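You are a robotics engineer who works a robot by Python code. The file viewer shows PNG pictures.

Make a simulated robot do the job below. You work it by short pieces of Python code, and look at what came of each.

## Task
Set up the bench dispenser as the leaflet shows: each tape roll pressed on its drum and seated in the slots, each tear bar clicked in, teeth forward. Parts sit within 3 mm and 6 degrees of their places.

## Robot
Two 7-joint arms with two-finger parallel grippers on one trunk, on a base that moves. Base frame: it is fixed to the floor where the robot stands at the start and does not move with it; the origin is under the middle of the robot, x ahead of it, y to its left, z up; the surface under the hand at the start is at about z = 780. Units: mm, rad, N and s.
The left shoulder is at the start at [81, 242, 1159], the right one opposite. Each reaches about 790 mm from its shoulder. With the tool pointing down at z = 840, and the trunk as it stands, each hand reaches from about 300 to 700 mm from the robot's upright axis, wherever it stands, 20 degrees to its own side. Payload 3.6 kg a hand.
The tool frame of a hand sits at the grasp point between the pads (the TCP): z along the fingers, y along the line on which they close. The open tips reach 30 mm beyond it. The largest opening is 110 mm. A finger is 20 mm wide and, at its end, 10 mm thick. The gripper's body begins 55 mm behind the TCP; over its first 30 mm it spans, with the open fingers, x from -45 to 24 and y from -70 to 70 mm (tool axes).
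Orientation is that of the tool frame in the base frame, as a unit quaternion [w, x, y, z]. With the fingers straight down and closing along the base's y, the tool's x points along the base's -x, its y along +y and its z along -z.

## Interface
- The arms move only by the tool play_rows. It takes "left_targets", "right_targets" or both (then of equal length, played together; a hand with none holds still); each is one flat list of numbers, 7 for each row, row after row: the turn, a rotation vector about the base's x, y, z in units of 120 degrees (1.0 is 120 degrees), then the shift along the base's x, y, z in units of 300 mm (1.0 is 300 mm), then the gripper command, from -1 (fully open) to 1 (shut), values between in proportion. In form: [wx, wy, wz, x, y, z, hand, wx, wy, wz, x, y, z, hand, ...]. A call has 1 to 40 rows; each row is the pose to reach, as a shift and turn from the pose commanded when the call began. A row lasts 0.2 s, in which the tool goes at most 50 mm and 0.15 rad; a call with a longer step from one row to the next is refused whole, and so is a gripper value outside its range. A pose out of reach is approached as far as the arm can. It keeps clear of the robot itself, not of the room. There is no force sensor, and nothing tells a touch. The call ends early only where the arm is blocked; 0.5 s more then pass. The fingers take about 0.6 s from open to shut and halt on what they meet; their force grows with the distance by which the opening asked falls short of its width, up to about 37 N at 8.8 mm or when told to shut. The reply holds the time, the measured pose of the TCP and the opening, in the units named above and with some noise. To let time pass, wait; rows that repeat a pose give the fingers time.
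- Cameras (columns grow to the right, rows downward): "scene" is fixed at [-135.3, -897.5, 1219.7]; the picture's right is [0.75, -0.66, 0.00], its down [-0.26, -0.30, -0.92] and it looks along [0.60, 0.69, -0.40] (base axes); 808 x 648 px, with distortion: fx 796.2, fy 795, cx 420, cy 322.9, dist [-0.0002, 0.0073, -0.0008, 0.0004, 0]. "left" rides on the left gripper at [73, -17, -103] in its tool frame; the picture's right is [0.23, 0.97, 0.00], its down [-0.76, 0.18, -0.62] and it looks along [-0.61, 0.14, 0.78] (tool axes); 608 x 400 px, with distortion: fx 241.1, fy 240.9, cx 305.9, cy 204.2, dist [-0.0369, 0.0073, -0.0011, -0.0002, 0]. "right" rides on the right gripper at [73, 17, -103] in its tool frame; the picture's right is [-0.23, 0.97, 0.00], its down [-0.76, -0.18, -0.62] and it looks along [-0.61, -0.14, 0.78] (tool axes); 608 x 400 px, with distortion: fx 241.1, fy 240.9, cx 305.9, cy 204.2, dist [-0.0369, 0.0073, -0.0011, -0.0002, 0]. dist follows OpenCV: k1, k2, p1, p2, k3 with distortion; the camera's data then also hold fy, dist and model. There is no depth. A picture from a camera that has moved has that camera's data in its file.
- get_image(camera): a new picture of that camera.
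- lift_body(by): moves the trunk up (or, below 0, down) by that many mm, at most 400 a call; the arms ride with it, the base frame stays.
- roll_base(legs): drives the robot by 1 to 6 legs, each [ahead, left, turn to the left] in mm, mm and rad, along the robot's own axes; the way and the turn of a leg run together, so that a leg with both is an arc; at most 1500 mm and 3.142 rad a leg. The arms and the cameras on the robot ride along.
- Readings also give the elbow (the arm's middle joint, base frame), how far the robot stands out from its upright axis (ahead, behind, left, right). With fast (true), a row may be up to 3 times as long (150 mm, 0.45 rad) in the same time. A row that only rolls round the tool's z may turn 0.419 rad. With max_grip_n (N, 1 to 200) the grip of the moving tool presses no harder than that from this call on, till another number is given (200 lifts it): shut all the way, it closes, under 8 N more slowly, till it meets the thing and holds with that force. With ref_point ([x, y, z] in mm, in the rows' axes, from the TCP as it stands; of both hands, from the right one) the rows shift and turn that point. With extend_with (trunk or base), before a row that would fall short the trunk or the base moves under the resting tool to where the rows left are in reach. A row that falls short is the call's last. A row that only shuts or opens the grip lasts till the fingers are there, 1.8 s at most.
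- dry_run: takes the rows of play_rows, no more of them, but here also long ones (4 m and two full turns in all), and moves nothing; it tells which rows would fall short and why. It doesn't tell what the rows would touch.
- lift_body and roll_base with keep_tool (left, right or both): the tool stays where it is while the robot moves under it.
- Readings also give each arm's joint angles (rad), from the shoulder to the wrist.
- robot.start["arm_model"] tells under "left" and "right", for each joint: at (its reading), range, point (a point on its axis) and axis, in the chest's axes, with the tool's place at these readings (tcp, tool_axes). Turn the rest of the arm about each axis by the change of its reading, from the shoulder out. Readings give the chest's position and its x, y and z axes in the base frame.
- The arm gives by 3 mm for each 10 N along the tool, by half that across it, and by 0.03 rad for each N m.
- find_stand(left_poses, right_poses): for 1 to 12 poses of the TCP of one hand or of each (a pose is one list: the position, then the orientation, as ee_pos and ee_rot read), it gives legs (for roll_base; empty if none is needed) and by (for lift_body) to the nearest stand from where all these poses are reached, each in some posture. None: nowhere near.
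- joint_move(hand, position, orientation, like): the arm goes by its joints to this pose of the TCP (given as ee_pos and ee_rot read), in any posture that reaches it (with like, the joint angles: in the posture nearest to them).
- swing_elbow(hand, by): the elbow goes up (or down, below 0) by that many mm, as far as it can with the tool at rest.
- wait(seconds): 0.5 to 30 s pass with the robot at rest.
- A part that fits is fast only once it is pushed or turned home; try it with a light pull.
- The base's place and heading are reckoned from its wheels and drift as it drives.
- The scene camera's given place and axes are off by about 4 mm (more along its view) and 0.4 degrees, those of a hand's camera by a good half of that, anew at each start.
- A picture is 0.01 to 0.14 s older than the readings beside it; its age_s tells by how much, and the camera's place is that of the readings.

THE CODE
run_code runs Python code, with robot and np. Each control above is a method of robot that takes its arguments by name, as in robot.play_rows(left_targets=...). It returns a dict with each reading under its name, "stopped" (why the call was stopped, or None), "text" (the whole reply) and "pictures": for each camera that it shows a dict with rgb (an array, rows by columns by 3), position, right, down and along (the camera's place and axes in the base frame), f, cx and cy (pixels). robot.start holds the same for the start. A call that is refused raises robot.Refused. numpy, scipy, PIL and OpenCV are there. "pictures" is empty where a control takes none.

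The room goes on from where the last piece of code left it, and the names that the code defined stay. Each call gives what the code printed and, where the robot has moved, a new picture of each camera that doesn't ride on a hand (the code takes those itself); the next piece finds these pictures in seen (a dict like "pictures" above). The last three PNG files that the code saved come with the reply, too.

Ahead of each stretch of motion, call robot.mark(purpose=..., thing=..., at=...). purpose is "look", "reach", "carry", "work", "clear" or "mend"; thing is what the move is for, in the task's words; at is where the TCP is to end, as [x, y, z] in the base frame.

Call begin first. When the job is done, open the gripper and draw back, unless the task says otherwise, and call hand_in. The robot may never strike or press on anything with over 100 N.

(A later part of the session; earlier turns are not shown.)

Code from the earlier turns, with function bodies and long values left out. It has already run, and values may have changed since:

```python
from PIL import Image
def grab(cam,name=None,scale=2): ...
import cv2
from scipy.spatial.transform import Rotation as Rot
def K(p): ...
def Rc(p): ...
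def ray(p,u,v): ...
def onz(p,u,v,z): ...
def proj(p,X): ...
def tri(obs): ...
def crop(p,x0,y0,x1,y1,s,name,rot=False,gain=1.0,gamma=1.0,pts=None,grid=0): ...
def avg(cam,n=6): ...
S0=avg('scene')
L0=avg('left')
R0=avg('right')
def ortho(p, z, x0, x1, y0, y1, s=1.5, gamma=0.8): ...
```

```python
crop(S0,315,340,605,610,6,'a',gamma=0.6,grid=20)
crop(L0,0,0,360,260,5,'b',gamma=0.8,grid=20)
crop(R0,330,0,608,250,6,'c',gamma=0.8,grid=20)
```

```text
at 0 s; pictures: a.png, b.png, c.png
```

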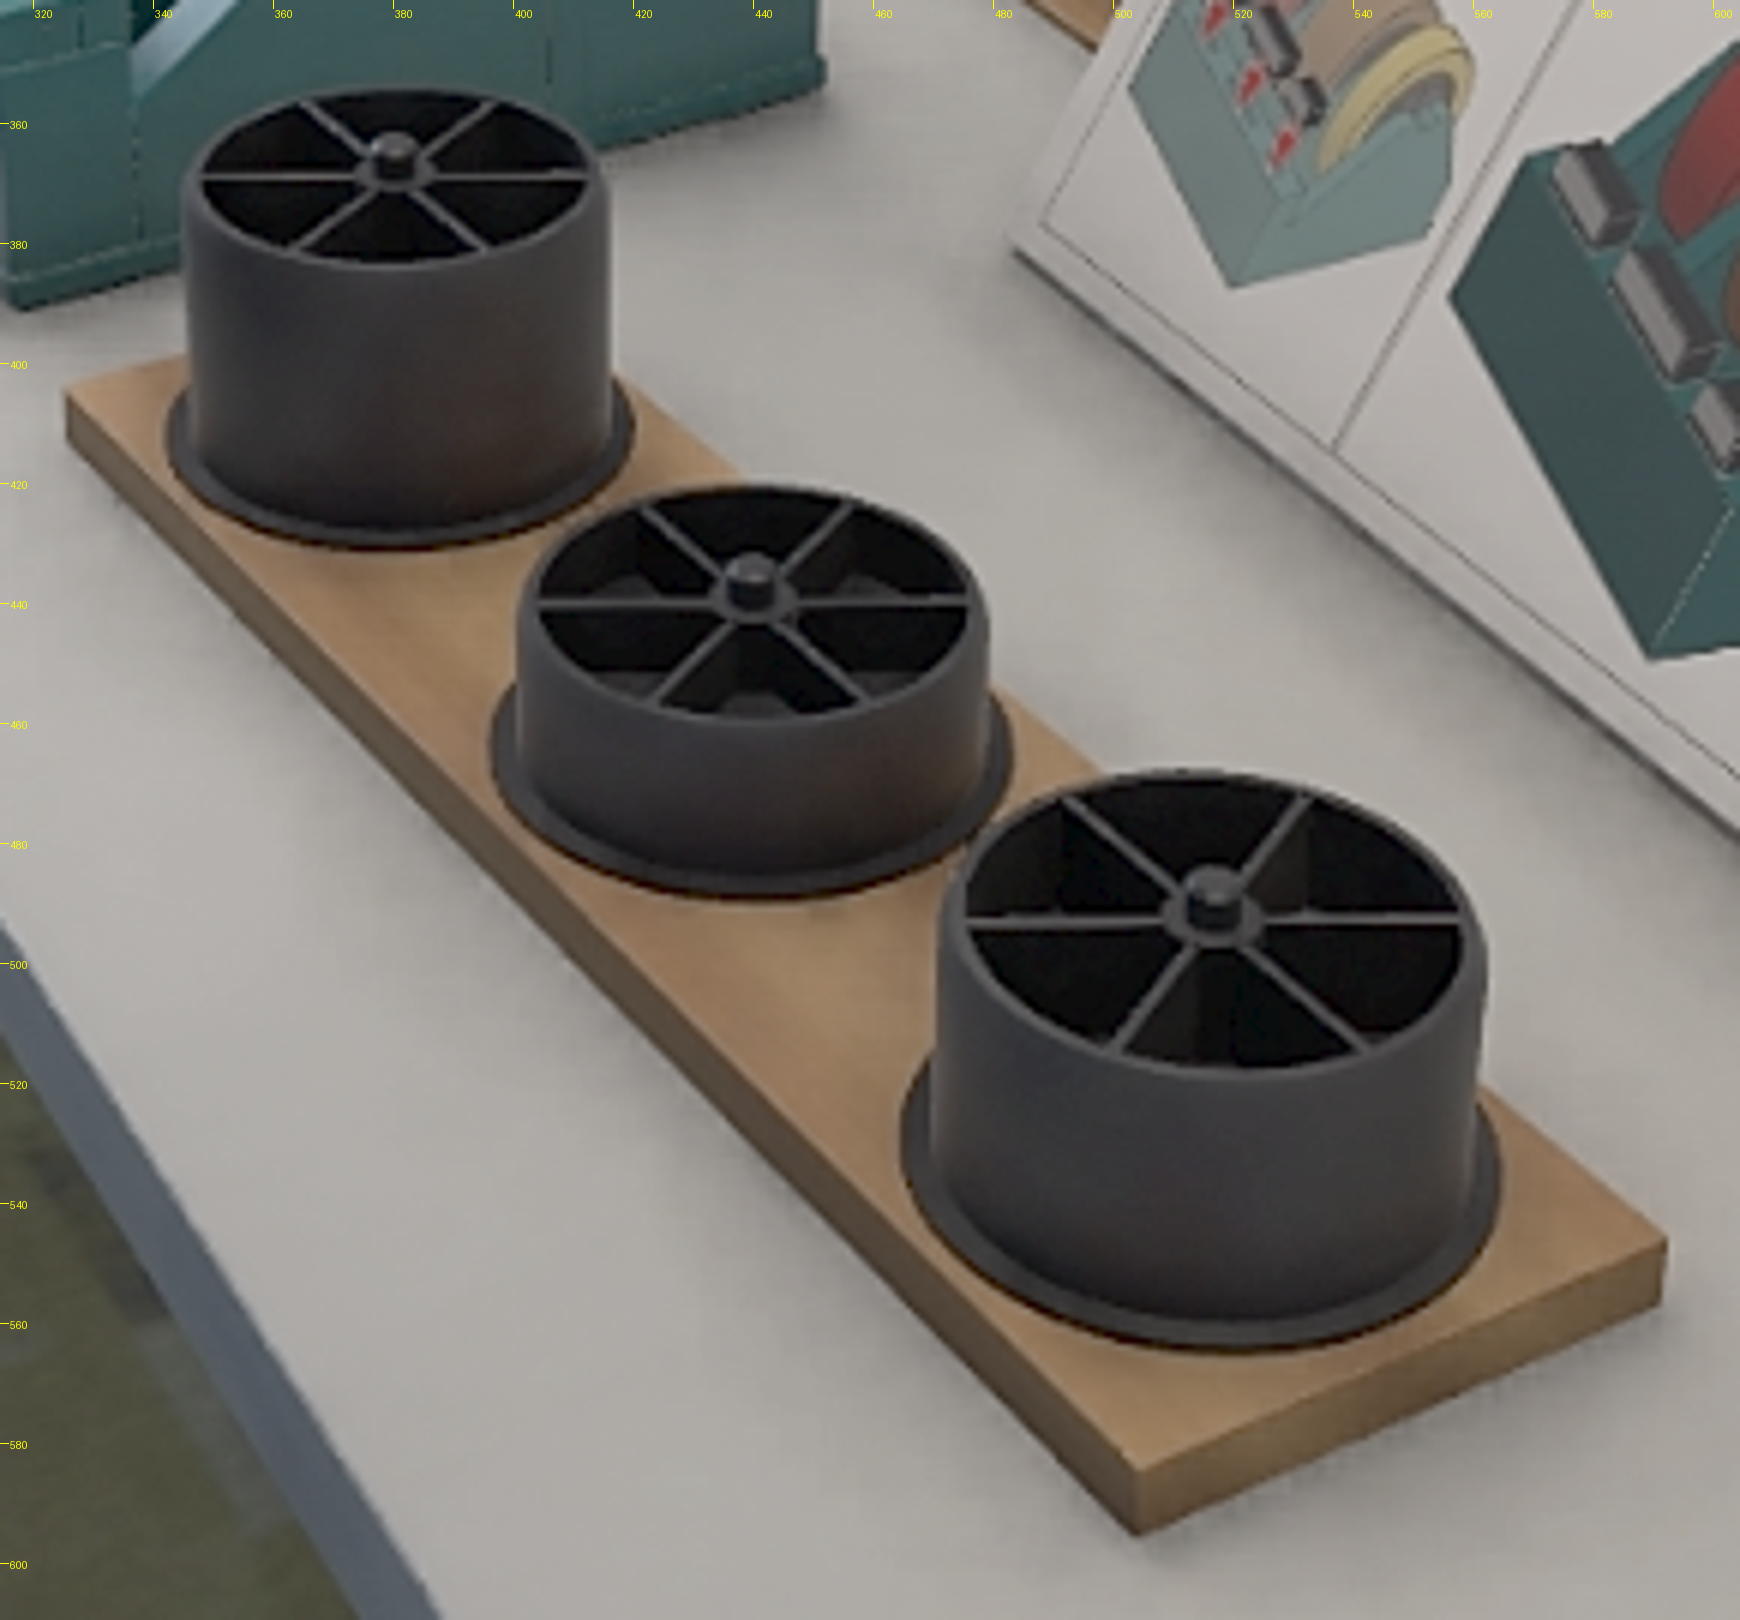

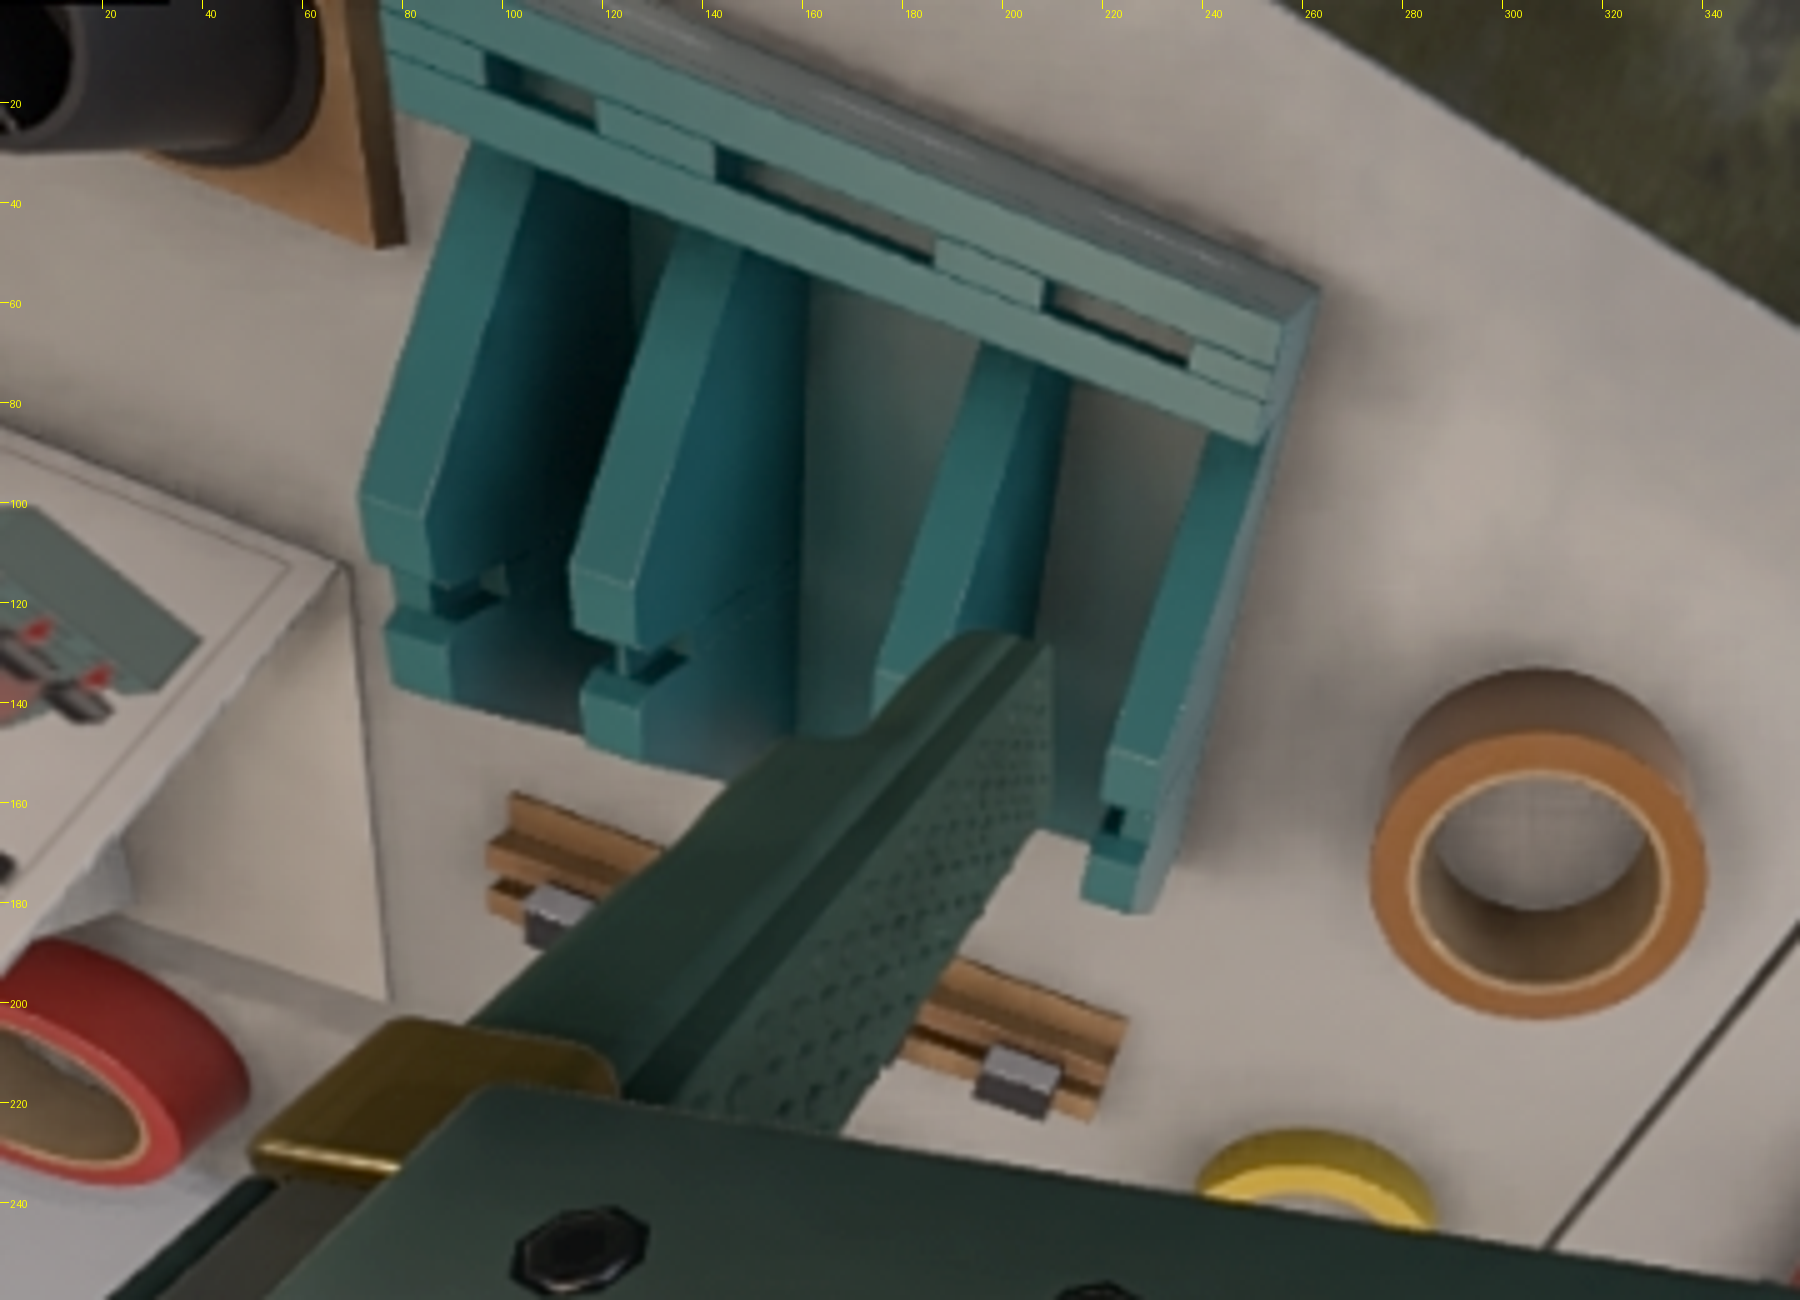

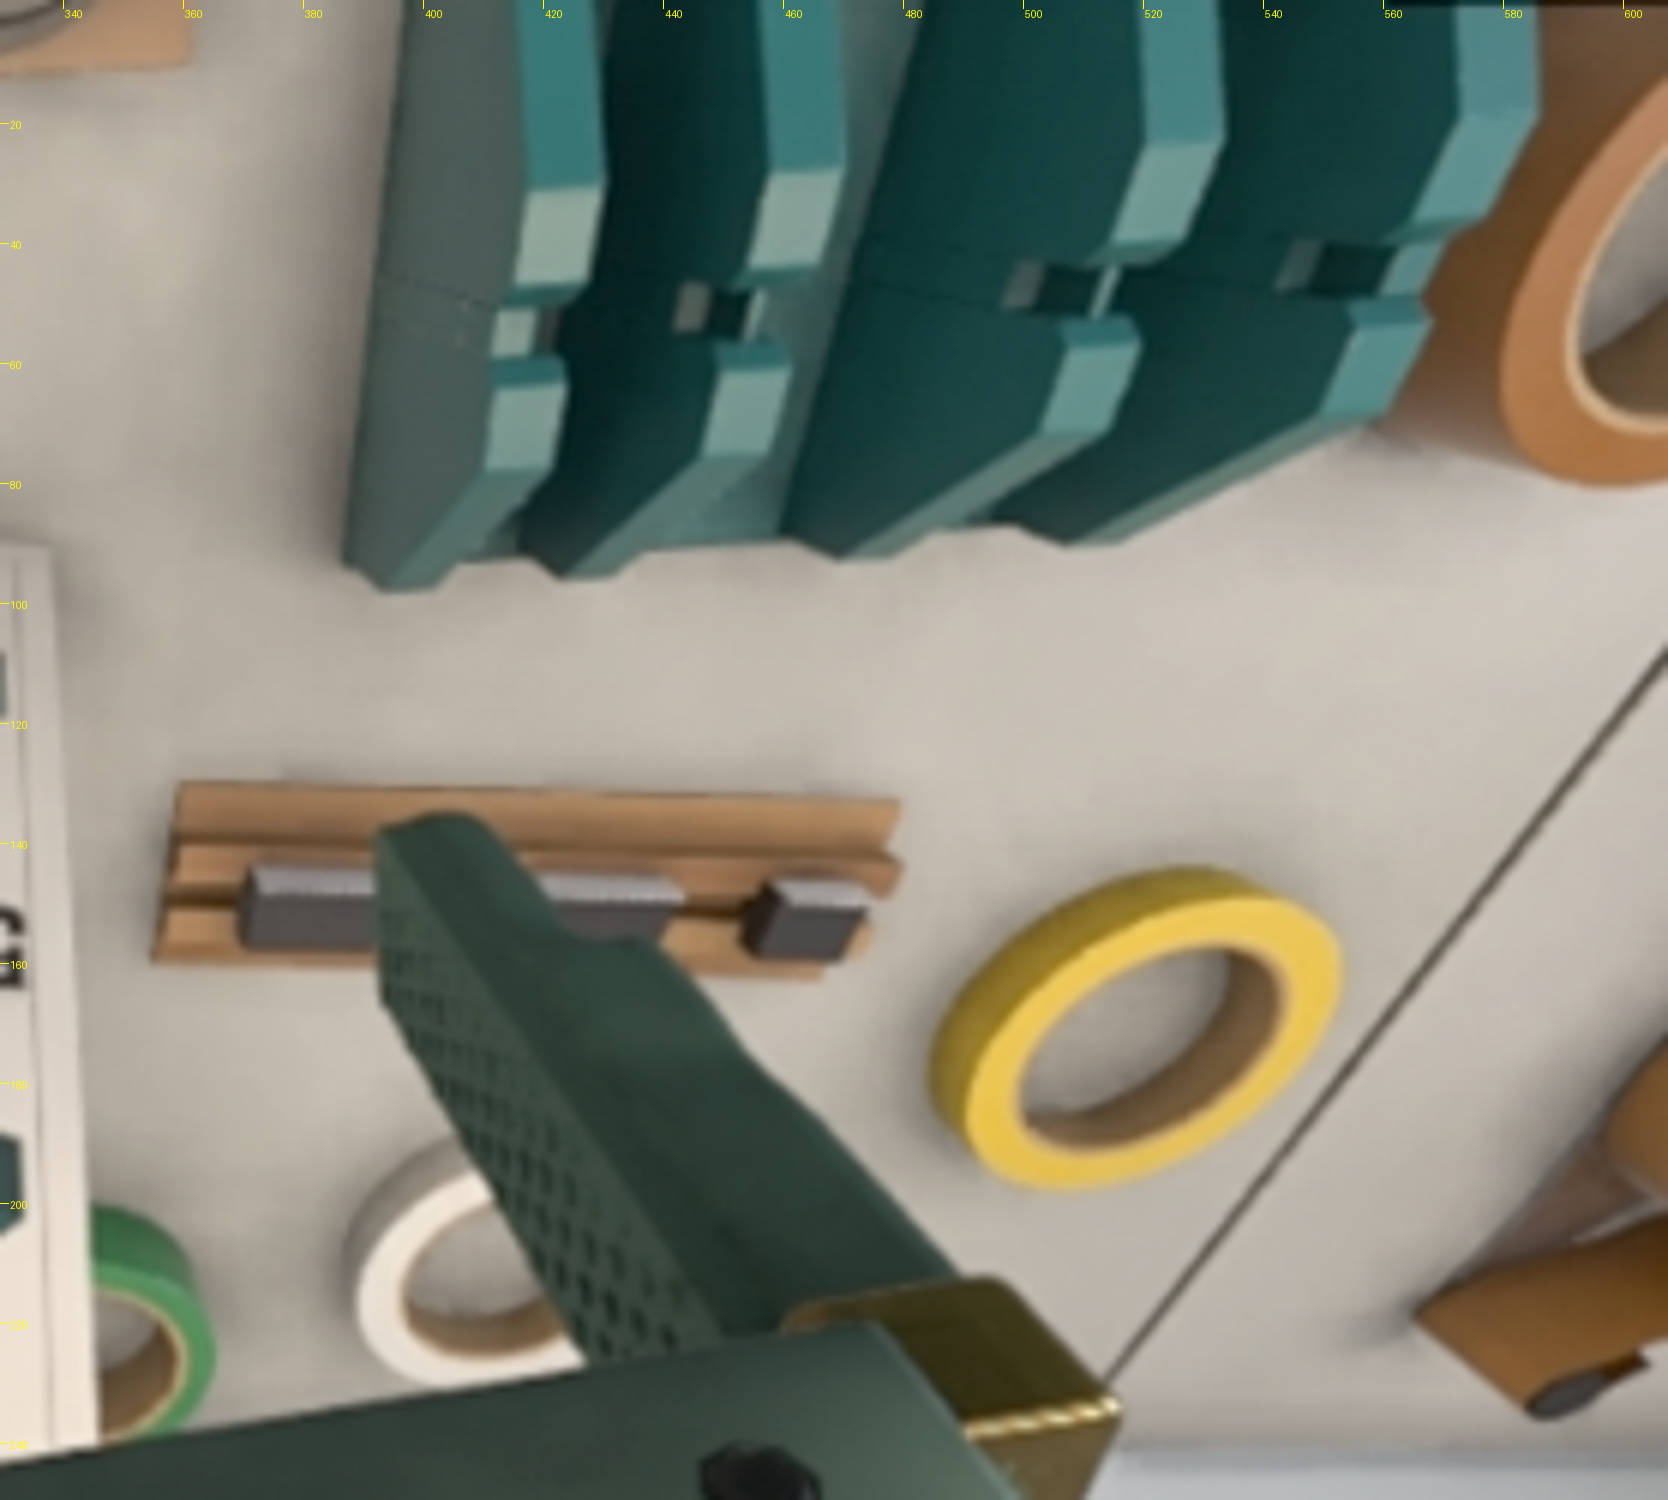

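```python
def px(x0,y0,s): return lambda X,Y:(x0+X/s-.5,y0+Y/s-.5)
s_=px(240,230,6);l_=px(0,0,5);r_=px(330,0,6);sd=px(315,340,6)
F={
'FLtop':[(S0,*s_(87,382)),(L0,*l_(1284,322))],
'BLtop':[(S0,*s_(203,355)),(L0,*l_(1257,444))],
'FLbot':[(S0,*s_(108,648)),(L0,*l_(1320,288))],
'w4f-':[(S0,*s_(905,428)),(L0,*l_(360,496)),(R0,*r_(528,191))],
'w4f+':[(S0,*s_(875,408)),(L0,*l_(424,516)),(R0,*r_(603,186))],
'w4b-':[(S0,*s_(1113,381)),(L0,*l_(391,683)),(R0,*r_(487,471))],
'w4b+':[(S0,*s_(1083,362)),(L0,*l_(453,700)),(R0,*r_(553,468))],
'w3f-':[(S0,*s_(795,362)),(L0,*l_(570,566)),(R0,*r_(770,173))],
'w3f+':[(S0,*s_(765,341)),(L0,*l_(636,588)),(R0,*r_(842,168))],
'w3b-':[(S0,*s_(1000,317)),(L0,*l_(584,744)),(R0,*r_(703,456))],
'w3b+':[(S0,*s_(970,299)),(L0,*l_(645,760)),(R0,*r_(769,454))],
'w2f-':[(S0,*s_(643,266)),(L0,*l_(875,670)),(R0,*r_(1148,144))],
'w2f+':[(S0,*s_(614,247)),(R0,*r_(1222,138))],
'w2b-':[(S0,*s_(838,223)),(R0,*r_(1040,435))],
'w2b+':[(S0,*s_(812,208)),(R0,*r_(1103,432))],
'w1f-':[(S0,*s_(527,196)),(L0,*l_(1108,748)),(R0,*r_(1462,119))],
'w1f+':[(S0,*s_(500,178)),(L0,*l_(1161,764)),(R0,*r_(1538,113))],
'w1b-':[(S0,*s_(718,154)),(L0,*l_(1083,900)),(R0,*r_(1322,418))],
'w1b+':[(S0,*s_(693,138)),(L0,*l_(1132,914)),(R0,*r_(1385,414))],
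'leafBL':[(S0,*sd(1012,250)),(L0,*l_(345,565)),(R0,*r_(50,548))],
'boardBLtop':[(L0,*l_(373,248)),(R0,*r_(190,66))],
'rackFL':[(S0,*s_(1145,407)),(L0,*l_(1130,1018)),(R0,*r_(901,801))],
'rackFR':[(L0,*l_(512,793)),(R0,*r_(180,782))],
}
np.set_printoptions(suppress=True,precision=2,linewidth=160)
for k,o in F.items():
    X,e=tri(o);print(k,X.round(1),[list(a) for a in np.array(e).tolist()])
```

```text
FLtop [332.4 -30.9 841.6] [[-0.9, 0.3], [-0.6, 1.0]]
BLtop [359.7 -34.2 842. ] [[-0.7, 0.3], [-0.4, 0.7]]
FLbot [332.5 -30.9 778.6] [[-0.3, 0.1], [-0.2, 0.3]]
w4f- [ 405.9 -227.2  872.5] [[2.2, -0.6], [1.2, 0.3], [0.6, -2.9]]
w4f+ [ 408.1 -214.2  872.2] [[1.7, -0.7], [1.3, 0.7], [0.2, -2.7]]
w4b- [ 452.6 -234.5  873.2] [[1.7, -1.2], [1.4, -0.0], [-0.2, -1.9]]
w4b+ [ 455.2 -221.4  872.4] [[1.2, -0.9], [1.1, 0.4], [-0.4, -1.7]]
w3f- [ 412.7 -183.7  871.8] [[2.1, -0.6], [1.1, 0.2], [0.7, -2.8]]
w3f+ [ 415.1 -170.2  871.3] [[1.9, -0.2], [0.7, 0.2], [1.1, -2.5]]
w3b- [ 459.8 -191.1  872.4] [[1.7, -0.9], [0.9, -0.3], [0.2, -1.5]]
w3b+ [ 462.5 -177.5  871.3] [[1.3, -0.6], [0.7, 0.1], [0.2, -1.6]]
w2f- [ 423.7 -115.9  870.8] [[1.5, -0.4], [0.7, -0.1], [0.7, -1.8]]
w2f+ [ 426.6 -100.4  869.1] [[1.1, 0.4], [1.6, -1.4]]
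w2b- [ 471.7 -121.5  869.9] [[1.2, 0.3], [1.4, -1.2]]
w2b+ [ 474.1 -108.7  869.4] [[1.0, 0.3], [1.2, -1.0]]
w1f- [432.7 -59.5 869.5] [[1.2, -0.3], [0.5, -0.2], [0.7, -1.4]]
w1f+ [434.6 -46.1 869.5] [[1.1, -0.1], [0.4, 0.1], [1.0, -1.6]]
w1b- [480.9 -65.9 870. ] [[1.2, -0.1], [0.3, -0.4], [1.0, -0.8]]
w1b+ [483.3 -52.6 869.5] [[0.9, 0.2], [0.0, -0.2], [1.3, -0.7]]
leafBL [ 471.4 -316.9  781. ] [[1.3, -1.6], [1.6, 0.1], [-0.8, -1.2]]
boardBLtop [ 376.7 -272.3  791.3] [[1.0, 2.1], [-0.6, -2.0]]
rackFL [601.4 -74.5 777.9] [[-0.2, 0.6], [-0.4, -0.1], [0.6, 0.4]]
rackFR [ 545.2 -288.5  782.2] [[-0.0, -0.1], [0.0, 0.1]]
at 0 s; pictures: none, as the robot has not moved
```

```python
from scipy.optimize import least_squares
S0['cam']='scene';L0['cam']='left';R0['cam']='right'
CAL={'scene':np.zeros(6),'left':np.zeros(6),'right':np.zeros(6)}
def corr(p,c=None):
    c=CAL[p['cam']] if c is None else c
    q=dict(p);R=Rc(p)
    R2=Rot.from_rotvec(c[:3]).as_matrix()@R
    q['right'],q['down'],q['along']=R2
    q['position']=np.array(p['position'])+R.T@c[3:]
    return q
PRI={'scene':np.array([.005,.005,.005,3,3,6]),'left':np.array([.003,.003,.003,2,2,3]),'right':np.array([.003,.003,.003,2,2,3])}
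names=list(F)
X0=np.array([tri(F[k])[0] for k in names])
def res(v):
    c={'scene':v[0:6],'left':v[6:12],'right':v[12:18]};X=v[20:].reshape(-1,3);r=[]
    zt,zw=v[18:20]
    C={p['cam']:corr(p,c[p['cam']]) for p in(S0,L0,R0)}
    for i,k in enumerate(names):
        for p,u,w in F[k]: r+=list((proj(C[p['cam']],X[i])[0]-[u,w])/.4)
        if k[0]=='w': r.append((X[i,2]-zw)/.1)
        if k in('FLbot',): r.append((X[i,2]-zt)/.5)
    r.append((zt-780)/2)
    for n in c: r+=list(c[n]/PRI[n])
    return np.array(r)
sol=least_squares(res,np.r_[np.zeros(18),780,871,X0.ravel()],x_scale='jac')
v=sol.x;CAL={'scene':v[0:6],'left':v[6:12],'right':v[12:18]}
for n in CAL: print(n,np.degrees(CAL[n][:3]),CAL[n][3:])
print(v[18:20],sol.cost)
for k,X in zip(names,v[20:].reshape(-1,3)): print(k,X,[np.round(proj(corr(p),X)[0]-[u,w],1).tolist() for p,u,w in F[k]])
```

```text
scene [-0.08  0.37 -0.19] [ 5.35 -0.22 -1.97]
left [ 0.03 -0.05 -0.2 ] [-0.02 -0.62  4.64]
right [ 0.08  0.09 -0.13] [ 0.92 -1.3  -6.25]
[780.46 872.22] 34.1665459273845
FLtop [332.67 -28.36 843.78] [[-0.4, 0.1], [-0.2, 0.3]]
BLtop [359.68 -31.81 844.11] [[-0.4, 0.2], [-0.2, 0.3]]
FLbot [332.93 -28.24 780.49] [[0.4, -0.1], [0.3, -0.3]]
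w4f- [ 405.36 -223.65  872.22] [[0.5, 0.3], [-0.2, -0.2], [0.6, -0.0]]
w4f+ [ 407.38 -210.68  872.22] [[-0.1, 0.2], [-0.1, 0.2], [0.0, -0.1]]
w4b- [ 452.08 -231.2   872.26] [[0.1, 0.2], [0.5, -0.1], [-0.4, -0.1]]
w4b+ [ 454.5  -218.05  872.22] [[-0.5, -0.0], [0.0, 0.5], [-0.5, -0.1]]
w3f- [ 411.86 -180.26  872.22] [[0.5, 0.0], [0.0, -0.1], [0.2, -0.2]]
w3f+ [ 414.22 -166.76  872.2 ] [[0.3, 0.1], [-0.4, -0.1], [0.6, 0.0]]
w3b- [ 458.99 -187.71  872.24] [[0.1, 0.0], [0.3, -0.2], [-0.2, -0.0]]
w3b+ [ 461.43 -174.23  872.2 ] [[-0.3, -0.2], [-0.3, 0.4], [-0.0, -0.1]]
w2f- [ 422.34 -112.63  872.23] [[0.1, -0.2], [0.3, -0.3], [-0.2, 0.1]]
w2f+ [424.26 -99.23 872.22] [[-0.0, -0.0], [-0.0, 0.0]]
w2b- [ 469.77 -119.8   872.23] [[0.2, 0.1], [0.1, -0.1]]
w2b+ [ 471.99 -107.28  872.22] [[-0.0, -0.1], [-0.0, -0.0]]
w1f- [430.81 -57.   872.22] [[0.0, -0.6], [0.3, -0.4], [-0.3, 0.0]]
w1f+ [432.74 -43.78 872.23] [[0.1, -0.3], [0.3, -0.1], [-0.3, -0.1]]
w1b- [478.97 -63.46 872.22] [[0.0, -0.1], [-0.0, -0.1], [0.0, 0.0]]
w1b+ [481.12 -50.62 872.2 ] [[-0.2, -0.0], [-0.3, 0.1], [0.2, 0.1]]
leafBL [ 470.88 -314.23  779.73] [[0.1, -0.2], [0.2, -0.3], [-0.2, 0.0]]
boardBLtop [ 375.27 -268.78  789.66] [[0.0, 0.1], [-0.1, -0.1]]
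rackFL [599.55 -72.33 779.8 ] [[-0.6, 0.6], [-0.5, 0.5], [0.2, 0.5]]
rackFR [ 545.04 -285.91  779.  ] [[-0.0, -0.3], [0.2, 0.3]]
at 0 s; pictures: none, as the robot has not moved
```

```python
st=robot.get_image(camera='scene');print(st['text'][:600])
def toolR(q): return Rot.from_quat([q[1],q[2],q[3],q[0]]).as_matrix()
def fpts(pos,q,w):
    R=toolR(q);P=[]
    for sy in(-1,1):
        for x in(-10,10):
            for y in(w/2,w/2+10):
                P.append(np.array(pos)+R@np.array([x,sy*y,30]))
    return np.array(P)
s=robot.start
PL=fpts(s['left_ee_pos'],s['left_ee_rot'],110);PR=fpts(s['right_ee_pos'],s['right_ee_rot'],110)
crop(L0,130,100,480,260,5,'a',gamma=.6,pts=proj(L0,PL),grid=20)
crop(R0,140,110,490,270,5,'b',gamma=.6,pts=proj(R0,PR),grid=20)
crop(S0,430,0,600,180,8,'c',gamma=.6,pts=proj(S0,PR),grid=20)
```

```text
taken
at 0 s; pictures: a.png, b.png, c.png
```

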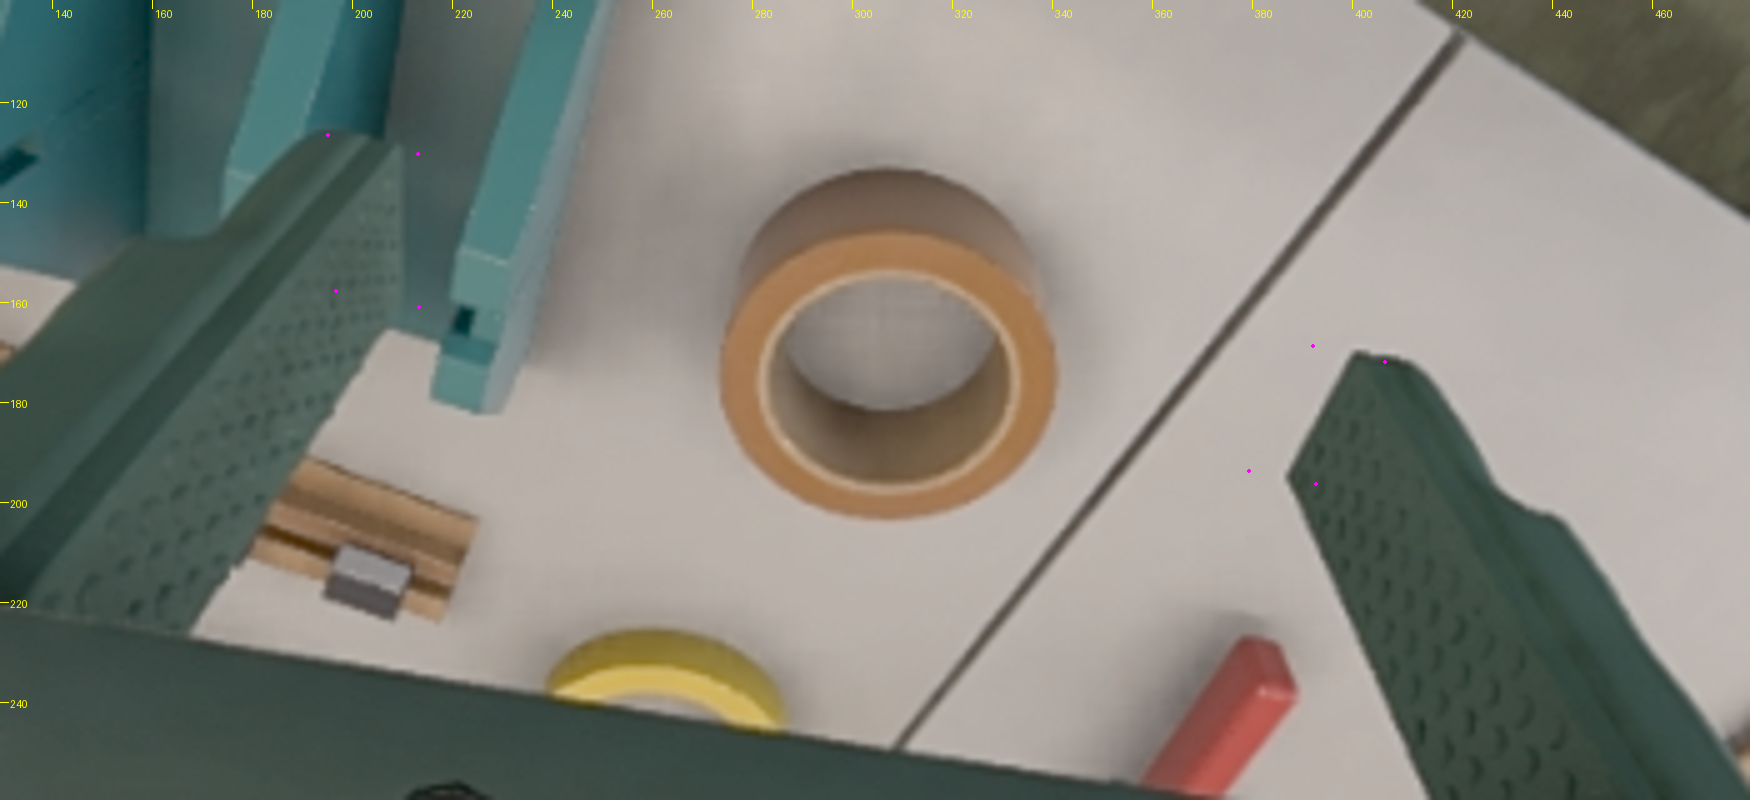

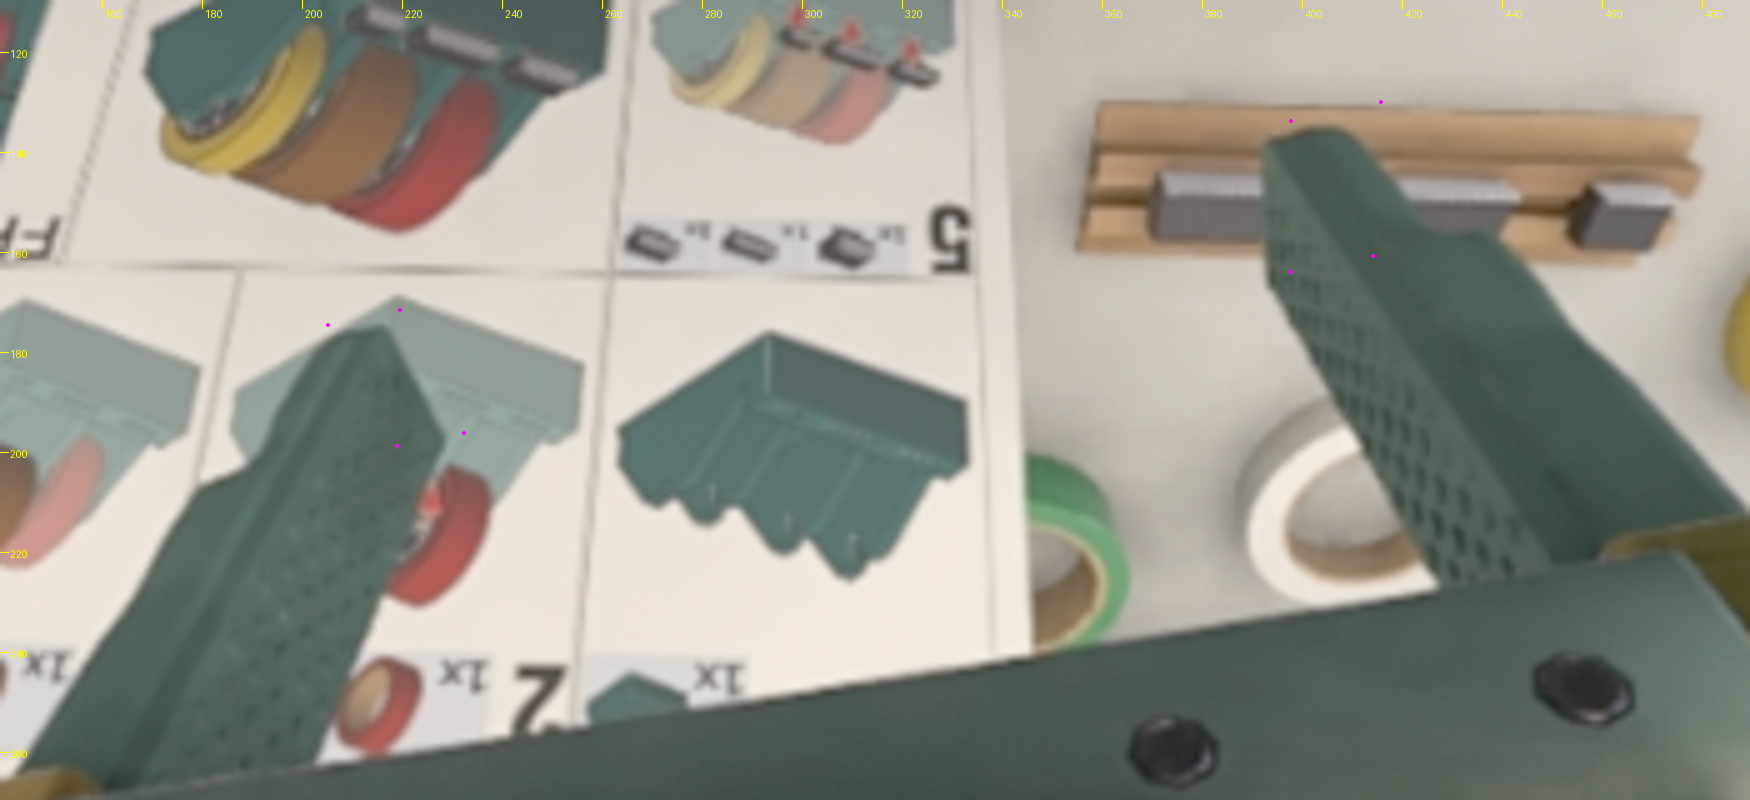

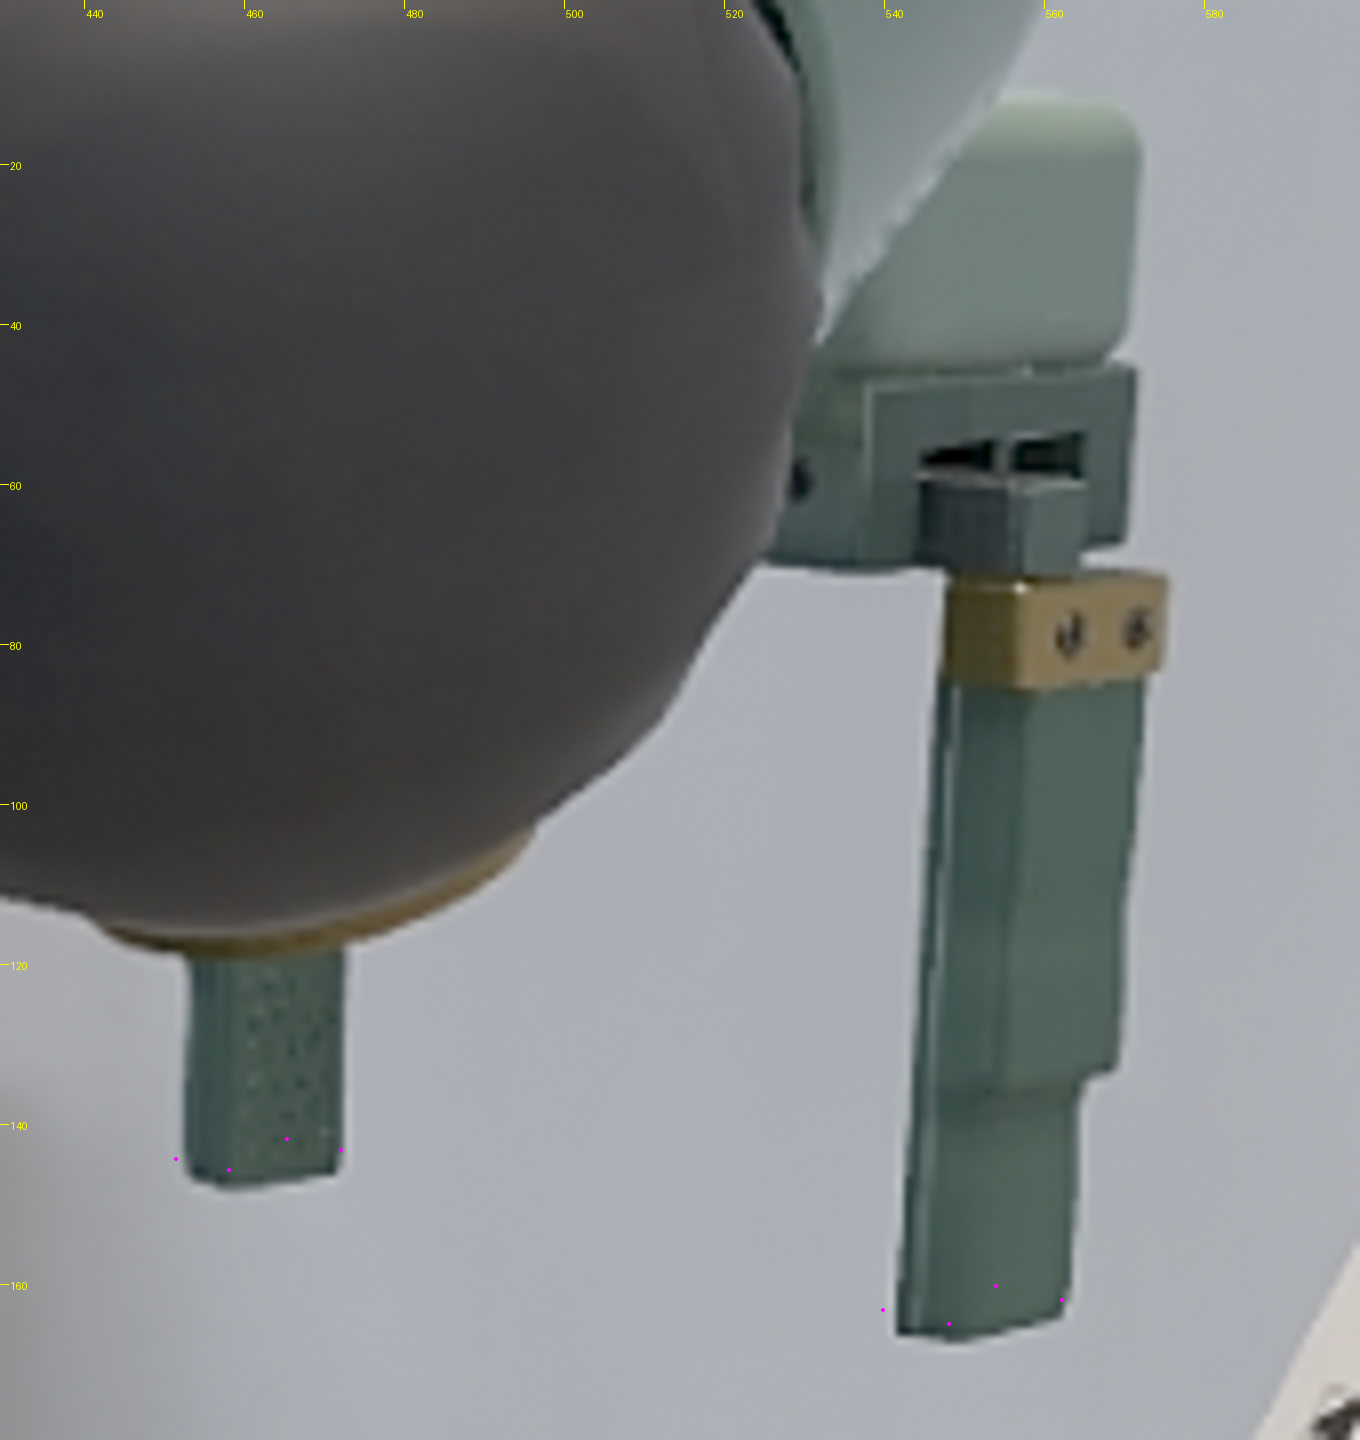

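```python
la=px(130,100,5);ra=px(140,110,5);sa=px(430,0,8)
def tp(side,x,y,z=30):
    return np.array(s[side+'_ee_pos'])+toolR(s[side+'_ee_rot'])@np.array([x,y,z])
KN=[(L0,tp('left',10,-55),la(402,147)),(L0,tp('left',-10,-55),la(405,303)),(L0,tp('left',10,55),la(1355,351)),(L0,tp('left',-10,55),la(1287,478)),
(R0,tp('right',10,-55),ra(386,327)),(R0,tp('right',-10,-55),ra(445,438)),(R0,tp('right',10,55),ra(1262,141)),(R0,tp('right',-10,55),ra(1267,287)),
(S0,tp('right',10,55),sa(236,1190)),(S0,tp('right',-10,55),sa(340,1173)),(S0,tp('right',10,-55),sa(897,1334))]
def res2(v):
    r=list(res(v));c={'scene':v[0:6],'left':v[6:12],'right':v[12:18]}
    for p,X,uv in KN: r+=list((proj(corr(p,c[p['cam']]),X)[0]-uv)/.6)
    return np.array(r)
sol=least_squares(res2,v,x_scale='jac')
v=sol.x;CAL={'scene':v[0:6],'left':v[6:12],'right':v[12:18]}
for n in CAL: print(n,np.degrees(CAL[n][:3]),CAL[n][3:])
print(v[18:20],sol.cost)
PT=dict(zip(names,v[20:].reshape(-1,3)))
for k,X in PT.items(): print(k,X,[np.round(proj(corr(p),X)[0]-[u,w],1).tolist() for p,u,w in F[k]])
print(res2(v)[-22:]*.6)
Sc,Lc,Rr=corr(S0),corr(L0),corr(R0)
zt=v[18]
def circ(c,r,z,n=72):
    a=np.linspace(0,2*np.pi,n,endpoint=False);return np.stack([c[0]+r*np.cos(a),c[1]+r*np.sin(a),np.full(n,z)],1)
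def fitc(P):
    P=np.array(P)[:,:2];A=np.c_[2*P,np.ones(len(P))];s_=np.linalg.lstsq(A,(P**2).sum(1),rcond=None)[0]
    r=np.sqrt(s_[2]+s_[0]**2+s_[1]**2);return s_[:2],2*r,np.abs(np.linalg.norm(P-s_[:2],axis=1)-r).max()
print('brown OD',fitc([onz(Lc,*l_(*q),zt+48) for q in[(1370,875),(1708,875),(1538,731),(1538,1019),(1420,773),(1657,773),(1420,978),(1657,978)]]))
print('yellow OD',fitc([onz(Rr,*r_(*q),zt+24) for q in[(966,1115),(1342,968),(1250,896),(1065,1189),(1200,1148),(1070,968)]]))
s2=px(240,230,6)
print('yellow OD sc',fitc([onz(Sc,*s2(*q),zt+24) for q in[(992,178),(1402,175),(1197,102),(1197,234)]]))
print('red OD',fitc([onz(Lc,*l_(*q),zt+36) for q in[(180,1145),(120,1185),(30,1166),(0,1015),(100,1055)]]))
print('red bot',fitc([onz(Lc,*l_(*q),zt) for q in[(40,938),(150,975),(250,1080),(210,1020),(90,948)]]))
# drums: flange & top
for n,fl,top,cen in[('48',[(165,435),(635,428),(400,551),(250,520),(560,515)],[(197,178),(596,176),(395,88),(395,266)],(395,174)),
 ('24',[(490,745),(1014,745),(752,901),(580,860),(925,860)],[(532,603),(976,601),(752,484),(752,722)],(752,600)),
 ('36',[(900,1140),(1502,1175),(1215,1354),(1000,1288),(1420,1298)],[(957,915),(1470,925),(1200,768),(1230,1075)],(1213,917))]:
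    c,d,e=fitc([onz(Sc,*sd(*q),zt+10.5) for q in fl]);print(n,'flange',c,d,e)
    dd=ray(Sc,*sd(*cen));o=Sc['position'];t=(c-o[:2])@dd[:2]/(dd[:2]@dd[:2]);X=o+t*dd;print('  top',X,fitc([onz(Sc,*sd(*q),X[2]) for q in top]))
print('board',[onz(Sc,*sd(*q),zt) for q in[(67,438),(1138,1537),(1662,1303)]],[onz(Sc,*sd(*q),zt+10) for q in[(65,392),(1140,1470),(1667,1240)]])
A=PT['leafBL'];B=onz(Sc,768.5,612,zt);u_=(B-A);u_[2]=0;print('leaf',A,B,np.linalg.norm(u_));u_/=np.linalg.norm(u_)
dd=ray(Sc,604,147);o=Sc['position'];T=o+dd*((A-o)@u_)/(dd@u_);print('leaf top',T,u_)
print('leaf base back',onz(Lc,*l_(390,1003),zt),onz(Lc,*l_(118,915),zt))
```

```text
scene [-0.02  0.24  0.11] [ 3.53 -3.14  5.89]
left [0.1  0.13 0.02] [-1.49 -1.71  8.51]
right [ 0.   -0.1  -0.05] [ 2.37 -1.46 -2.51]
[781.34 873.11] 59.19614339032522
FLtop [334.42 -30.09 844.26] [[-0.2, 0.1], [-0.1, 0.2]]
BLtop [361.12 -33.49 844.71] [[-0.2, 0.1], [-0.1, 0.2]]
FLbot [334.87 -30.26 781.42] [[0.6, -0.1], [0.4, -0.5]]
w4f- [ 406.66 -223.13  873.11] [[0.6, 0.5], [-0.2, -0.1], [0.7, -0.1]]
w4f+ [ 408.63 -210.29  873.11] [[0.1, 0.3], [-0.1, 0.2], [0.2, -0.1]]
w4b- [ 452.91 -230.56  873.16] [[0.2, 0.5], [0.5, -0.0], [-0.3, -0.1]]
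w4b+ [ 455.27 -217.54  873.12] [[-0.5, 0.3], [0.0, 0.5], [-0.4, -0.1]]
w3f- [ 412.99 -180.18  873.1 ] [[0.7, 0.1], [-0.1, -0.1], [0.4, -0.3]]
w3f+ [ 415.3  -166.81  873.07] [[0.5, 0.1], [-0.5, -0.0], [0.8, -0.0]]
w3b- [ 459.64 -187.5   873.13] [[0.1, 0.2], [0.3, -0.1], [-0.1, -0.0]]
w3b+ [ 462.02 -174.16  873.08] [[-0.3, -0.0], [-0.3, 0.5], [0.0, -0.1]]
w2f- [ 423.17 -113.26  873.11] [[0.1, -0.3], [0.2, -0.3], [-0.1, 0.1]]
w2f+ [ 425.01 -100.07  873.1 ] [[0.1, -0.1], [-0.0, -0.0]]
w2b- [ 470.14 -120.3   873.11] [[0.2, 0.2], [0.1, -0.0]]
w2b+ [ 472.3  -107.92  873.11] [[-0.0, -0.0], [-0.0, 0.0]]
w1f- [431.35 -58.23 873.1 ] [[-0.0, -0.8], [0.2, -0.3], [-0.3, -0.0]]
w1f+ [433.22 -45.16 873.1 ] [[0.0, -0.5], [0.3, 0.0], [-0.3, -0.2]]
w1b- [479.03 -64.55 873.1 ] [[-0.1, -0.1], [-0.0, 0.0], [-0.0, -0.0]]
w1b+ [481.11 -51.86 873.09] [[-0.3, -0.1], [-0.4, 0.3], [0.1, 0.0]]
leafBL [ 471.75 -312.98  782.12] [[-0.2, -0.3], [0.3, -0.2], [-0.5, 0.3]]
boardBLtop [ 377.03 -267.9   791.85] [[0.0, 0.1], [-0.0, -0.1]]
rackFL [598.43 -73.53 782.03] [[-1.1, 0.6], [-0.5, 0.6], [-0.1, 0.7]]
rackFR [ 544.39 -284.38  782.17] [[-0.0, -0.4], [0.2, 0.4]]
[ 0.51 -0.65  0.32  0.73 -0.1  -0.66 -0.73  0.23 -0.   -0.57  1.1   1.34 -0.44 -0.37 -0.99 -0.13 -0.41 -0.37  0.71 -0.76 -0.95 -0.46]
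brown OD (array([473.98,  61.07]), np.float64(104.17833894992965), np.float64(0.1928969888953418))
yellow OD (array([691.87,   9.29]), np.float64(108.17672586436468), np.float64(1.4342925226926653))
yellow OD sc (array([688.38,   5.57]), np.float64(109.86242888259929), np.float64(0.4722191791413053))
red OD (array([ 706.31, -481.28]), np.float64(95.74809933259786), np.float64(1.610226211930211))
red bot (array([ 702.64, -482.63]), np.float64(96.54110304662407), np.float64(0.6875609217131569))
48 flange [ 327.56 -303.28] 83.70069527398518 1.0526405298598291
  top [ 327.32 -303.09  842.5 ] (array([ 327.65, -303.19]), np.float64(69.22699051500557), np.float64(0.21505463818721182))
24 flange [ 306.84 -419.24] 83.3579671312797 0.717206851027818
  top [ 306.78 -419.19  818.72] (array([ 307.41, -418.92]), np.float64(69.99415712665964), np.float64(0.08467372190980882))
36 flange [ 286.38 -535.23] 83.42133487663756 0.8243826715655658
  top [ 286.56 -535.44  831.15] (array([ 287.02, -534.87]), np.float64(70.3435020267975), np.float64(0.21066188490951987))
board [array([ 289.75, -252.12,  781.34]), array([ 233.41, -574.96,  781.34]), array([ 320.57, -590.66,  781.34])] [array([ 289.44, -252.76,  791.34]), array([ 234.1 , -574.07,  791.34]), array([ 321.19, -589.95,  791.34])]
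leaf [ 471.75 -312.98  782.12] [ 371.29 -716.46  781.34] 415.7912543644006
leaf top [ 615.71 -348.83 1043.49] [-0.24 -0.97  0.  ]
leaf base back [ 657.7  -361.42  781.34] [ 635.73 -450.42  781.34]
at 0 s; pictures: none, as the robot has not moved
```

```python
S0b=avg('scene',16);S0b['cam']='scene'
def planeview(p,O,U,V,w,h,s,gamma=.8):
    a,b=np.meshgrid(np.arange(0,w,1/s),np.arange(0,h,1/s))
    P=O+a.reshape(-1,1)*U+b.reshape(-1,1)*V
    Pc=(P-np.array(p['position']))@Rc(p).T
    x=Pc[:,0]/Pc[:,2];y=Pc[:,1]/Pc[:,2];k1,k2,p1,p2,k3=p['dist'];r2=x*x+y*y
    xd=x*(1+k1*r2+k2*r2*r2)+2*p1*x*y+p2*(r2+2*x*x);yd=y*(1+k1*r2+k2*r2*r2)+p1*(r2+2*y*y)+2*p2*x*y
    u=(xd*p['f']+p['cx']);v=(yd*p['fy']+p['cy'])
    im=cv2.remap(p['rgb'],u.reshape(a.shape).astype(np.float32),v.reshape(a.shape).astype(np.float32),cv2.INTER_LANCZOS4)
    return (255*(im/255.)**gamma).astype(np.uint8)
LT=T.copy();LU=u_.copy();LV=(A-T)/np.linalg.norm(A-T)
Sb=corr(S0b)
Image.fromarray(planeview(Sb,LT+LU*110+LV*165,LU,LV,300,130,6,.55)).save('a.png')
Image.fromarray(planeview(Sb,LT+LU*100+LV*30,LU,LV,210,130,8,.55)).save('b.png')
Image.fromarray(planeview(Rr,LT+LU*200+LV*30,LU,LV,220,130,7,.55)).save('c.png')
```

```text
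at 0 s; pictures: a.png, b.png, c.png
```

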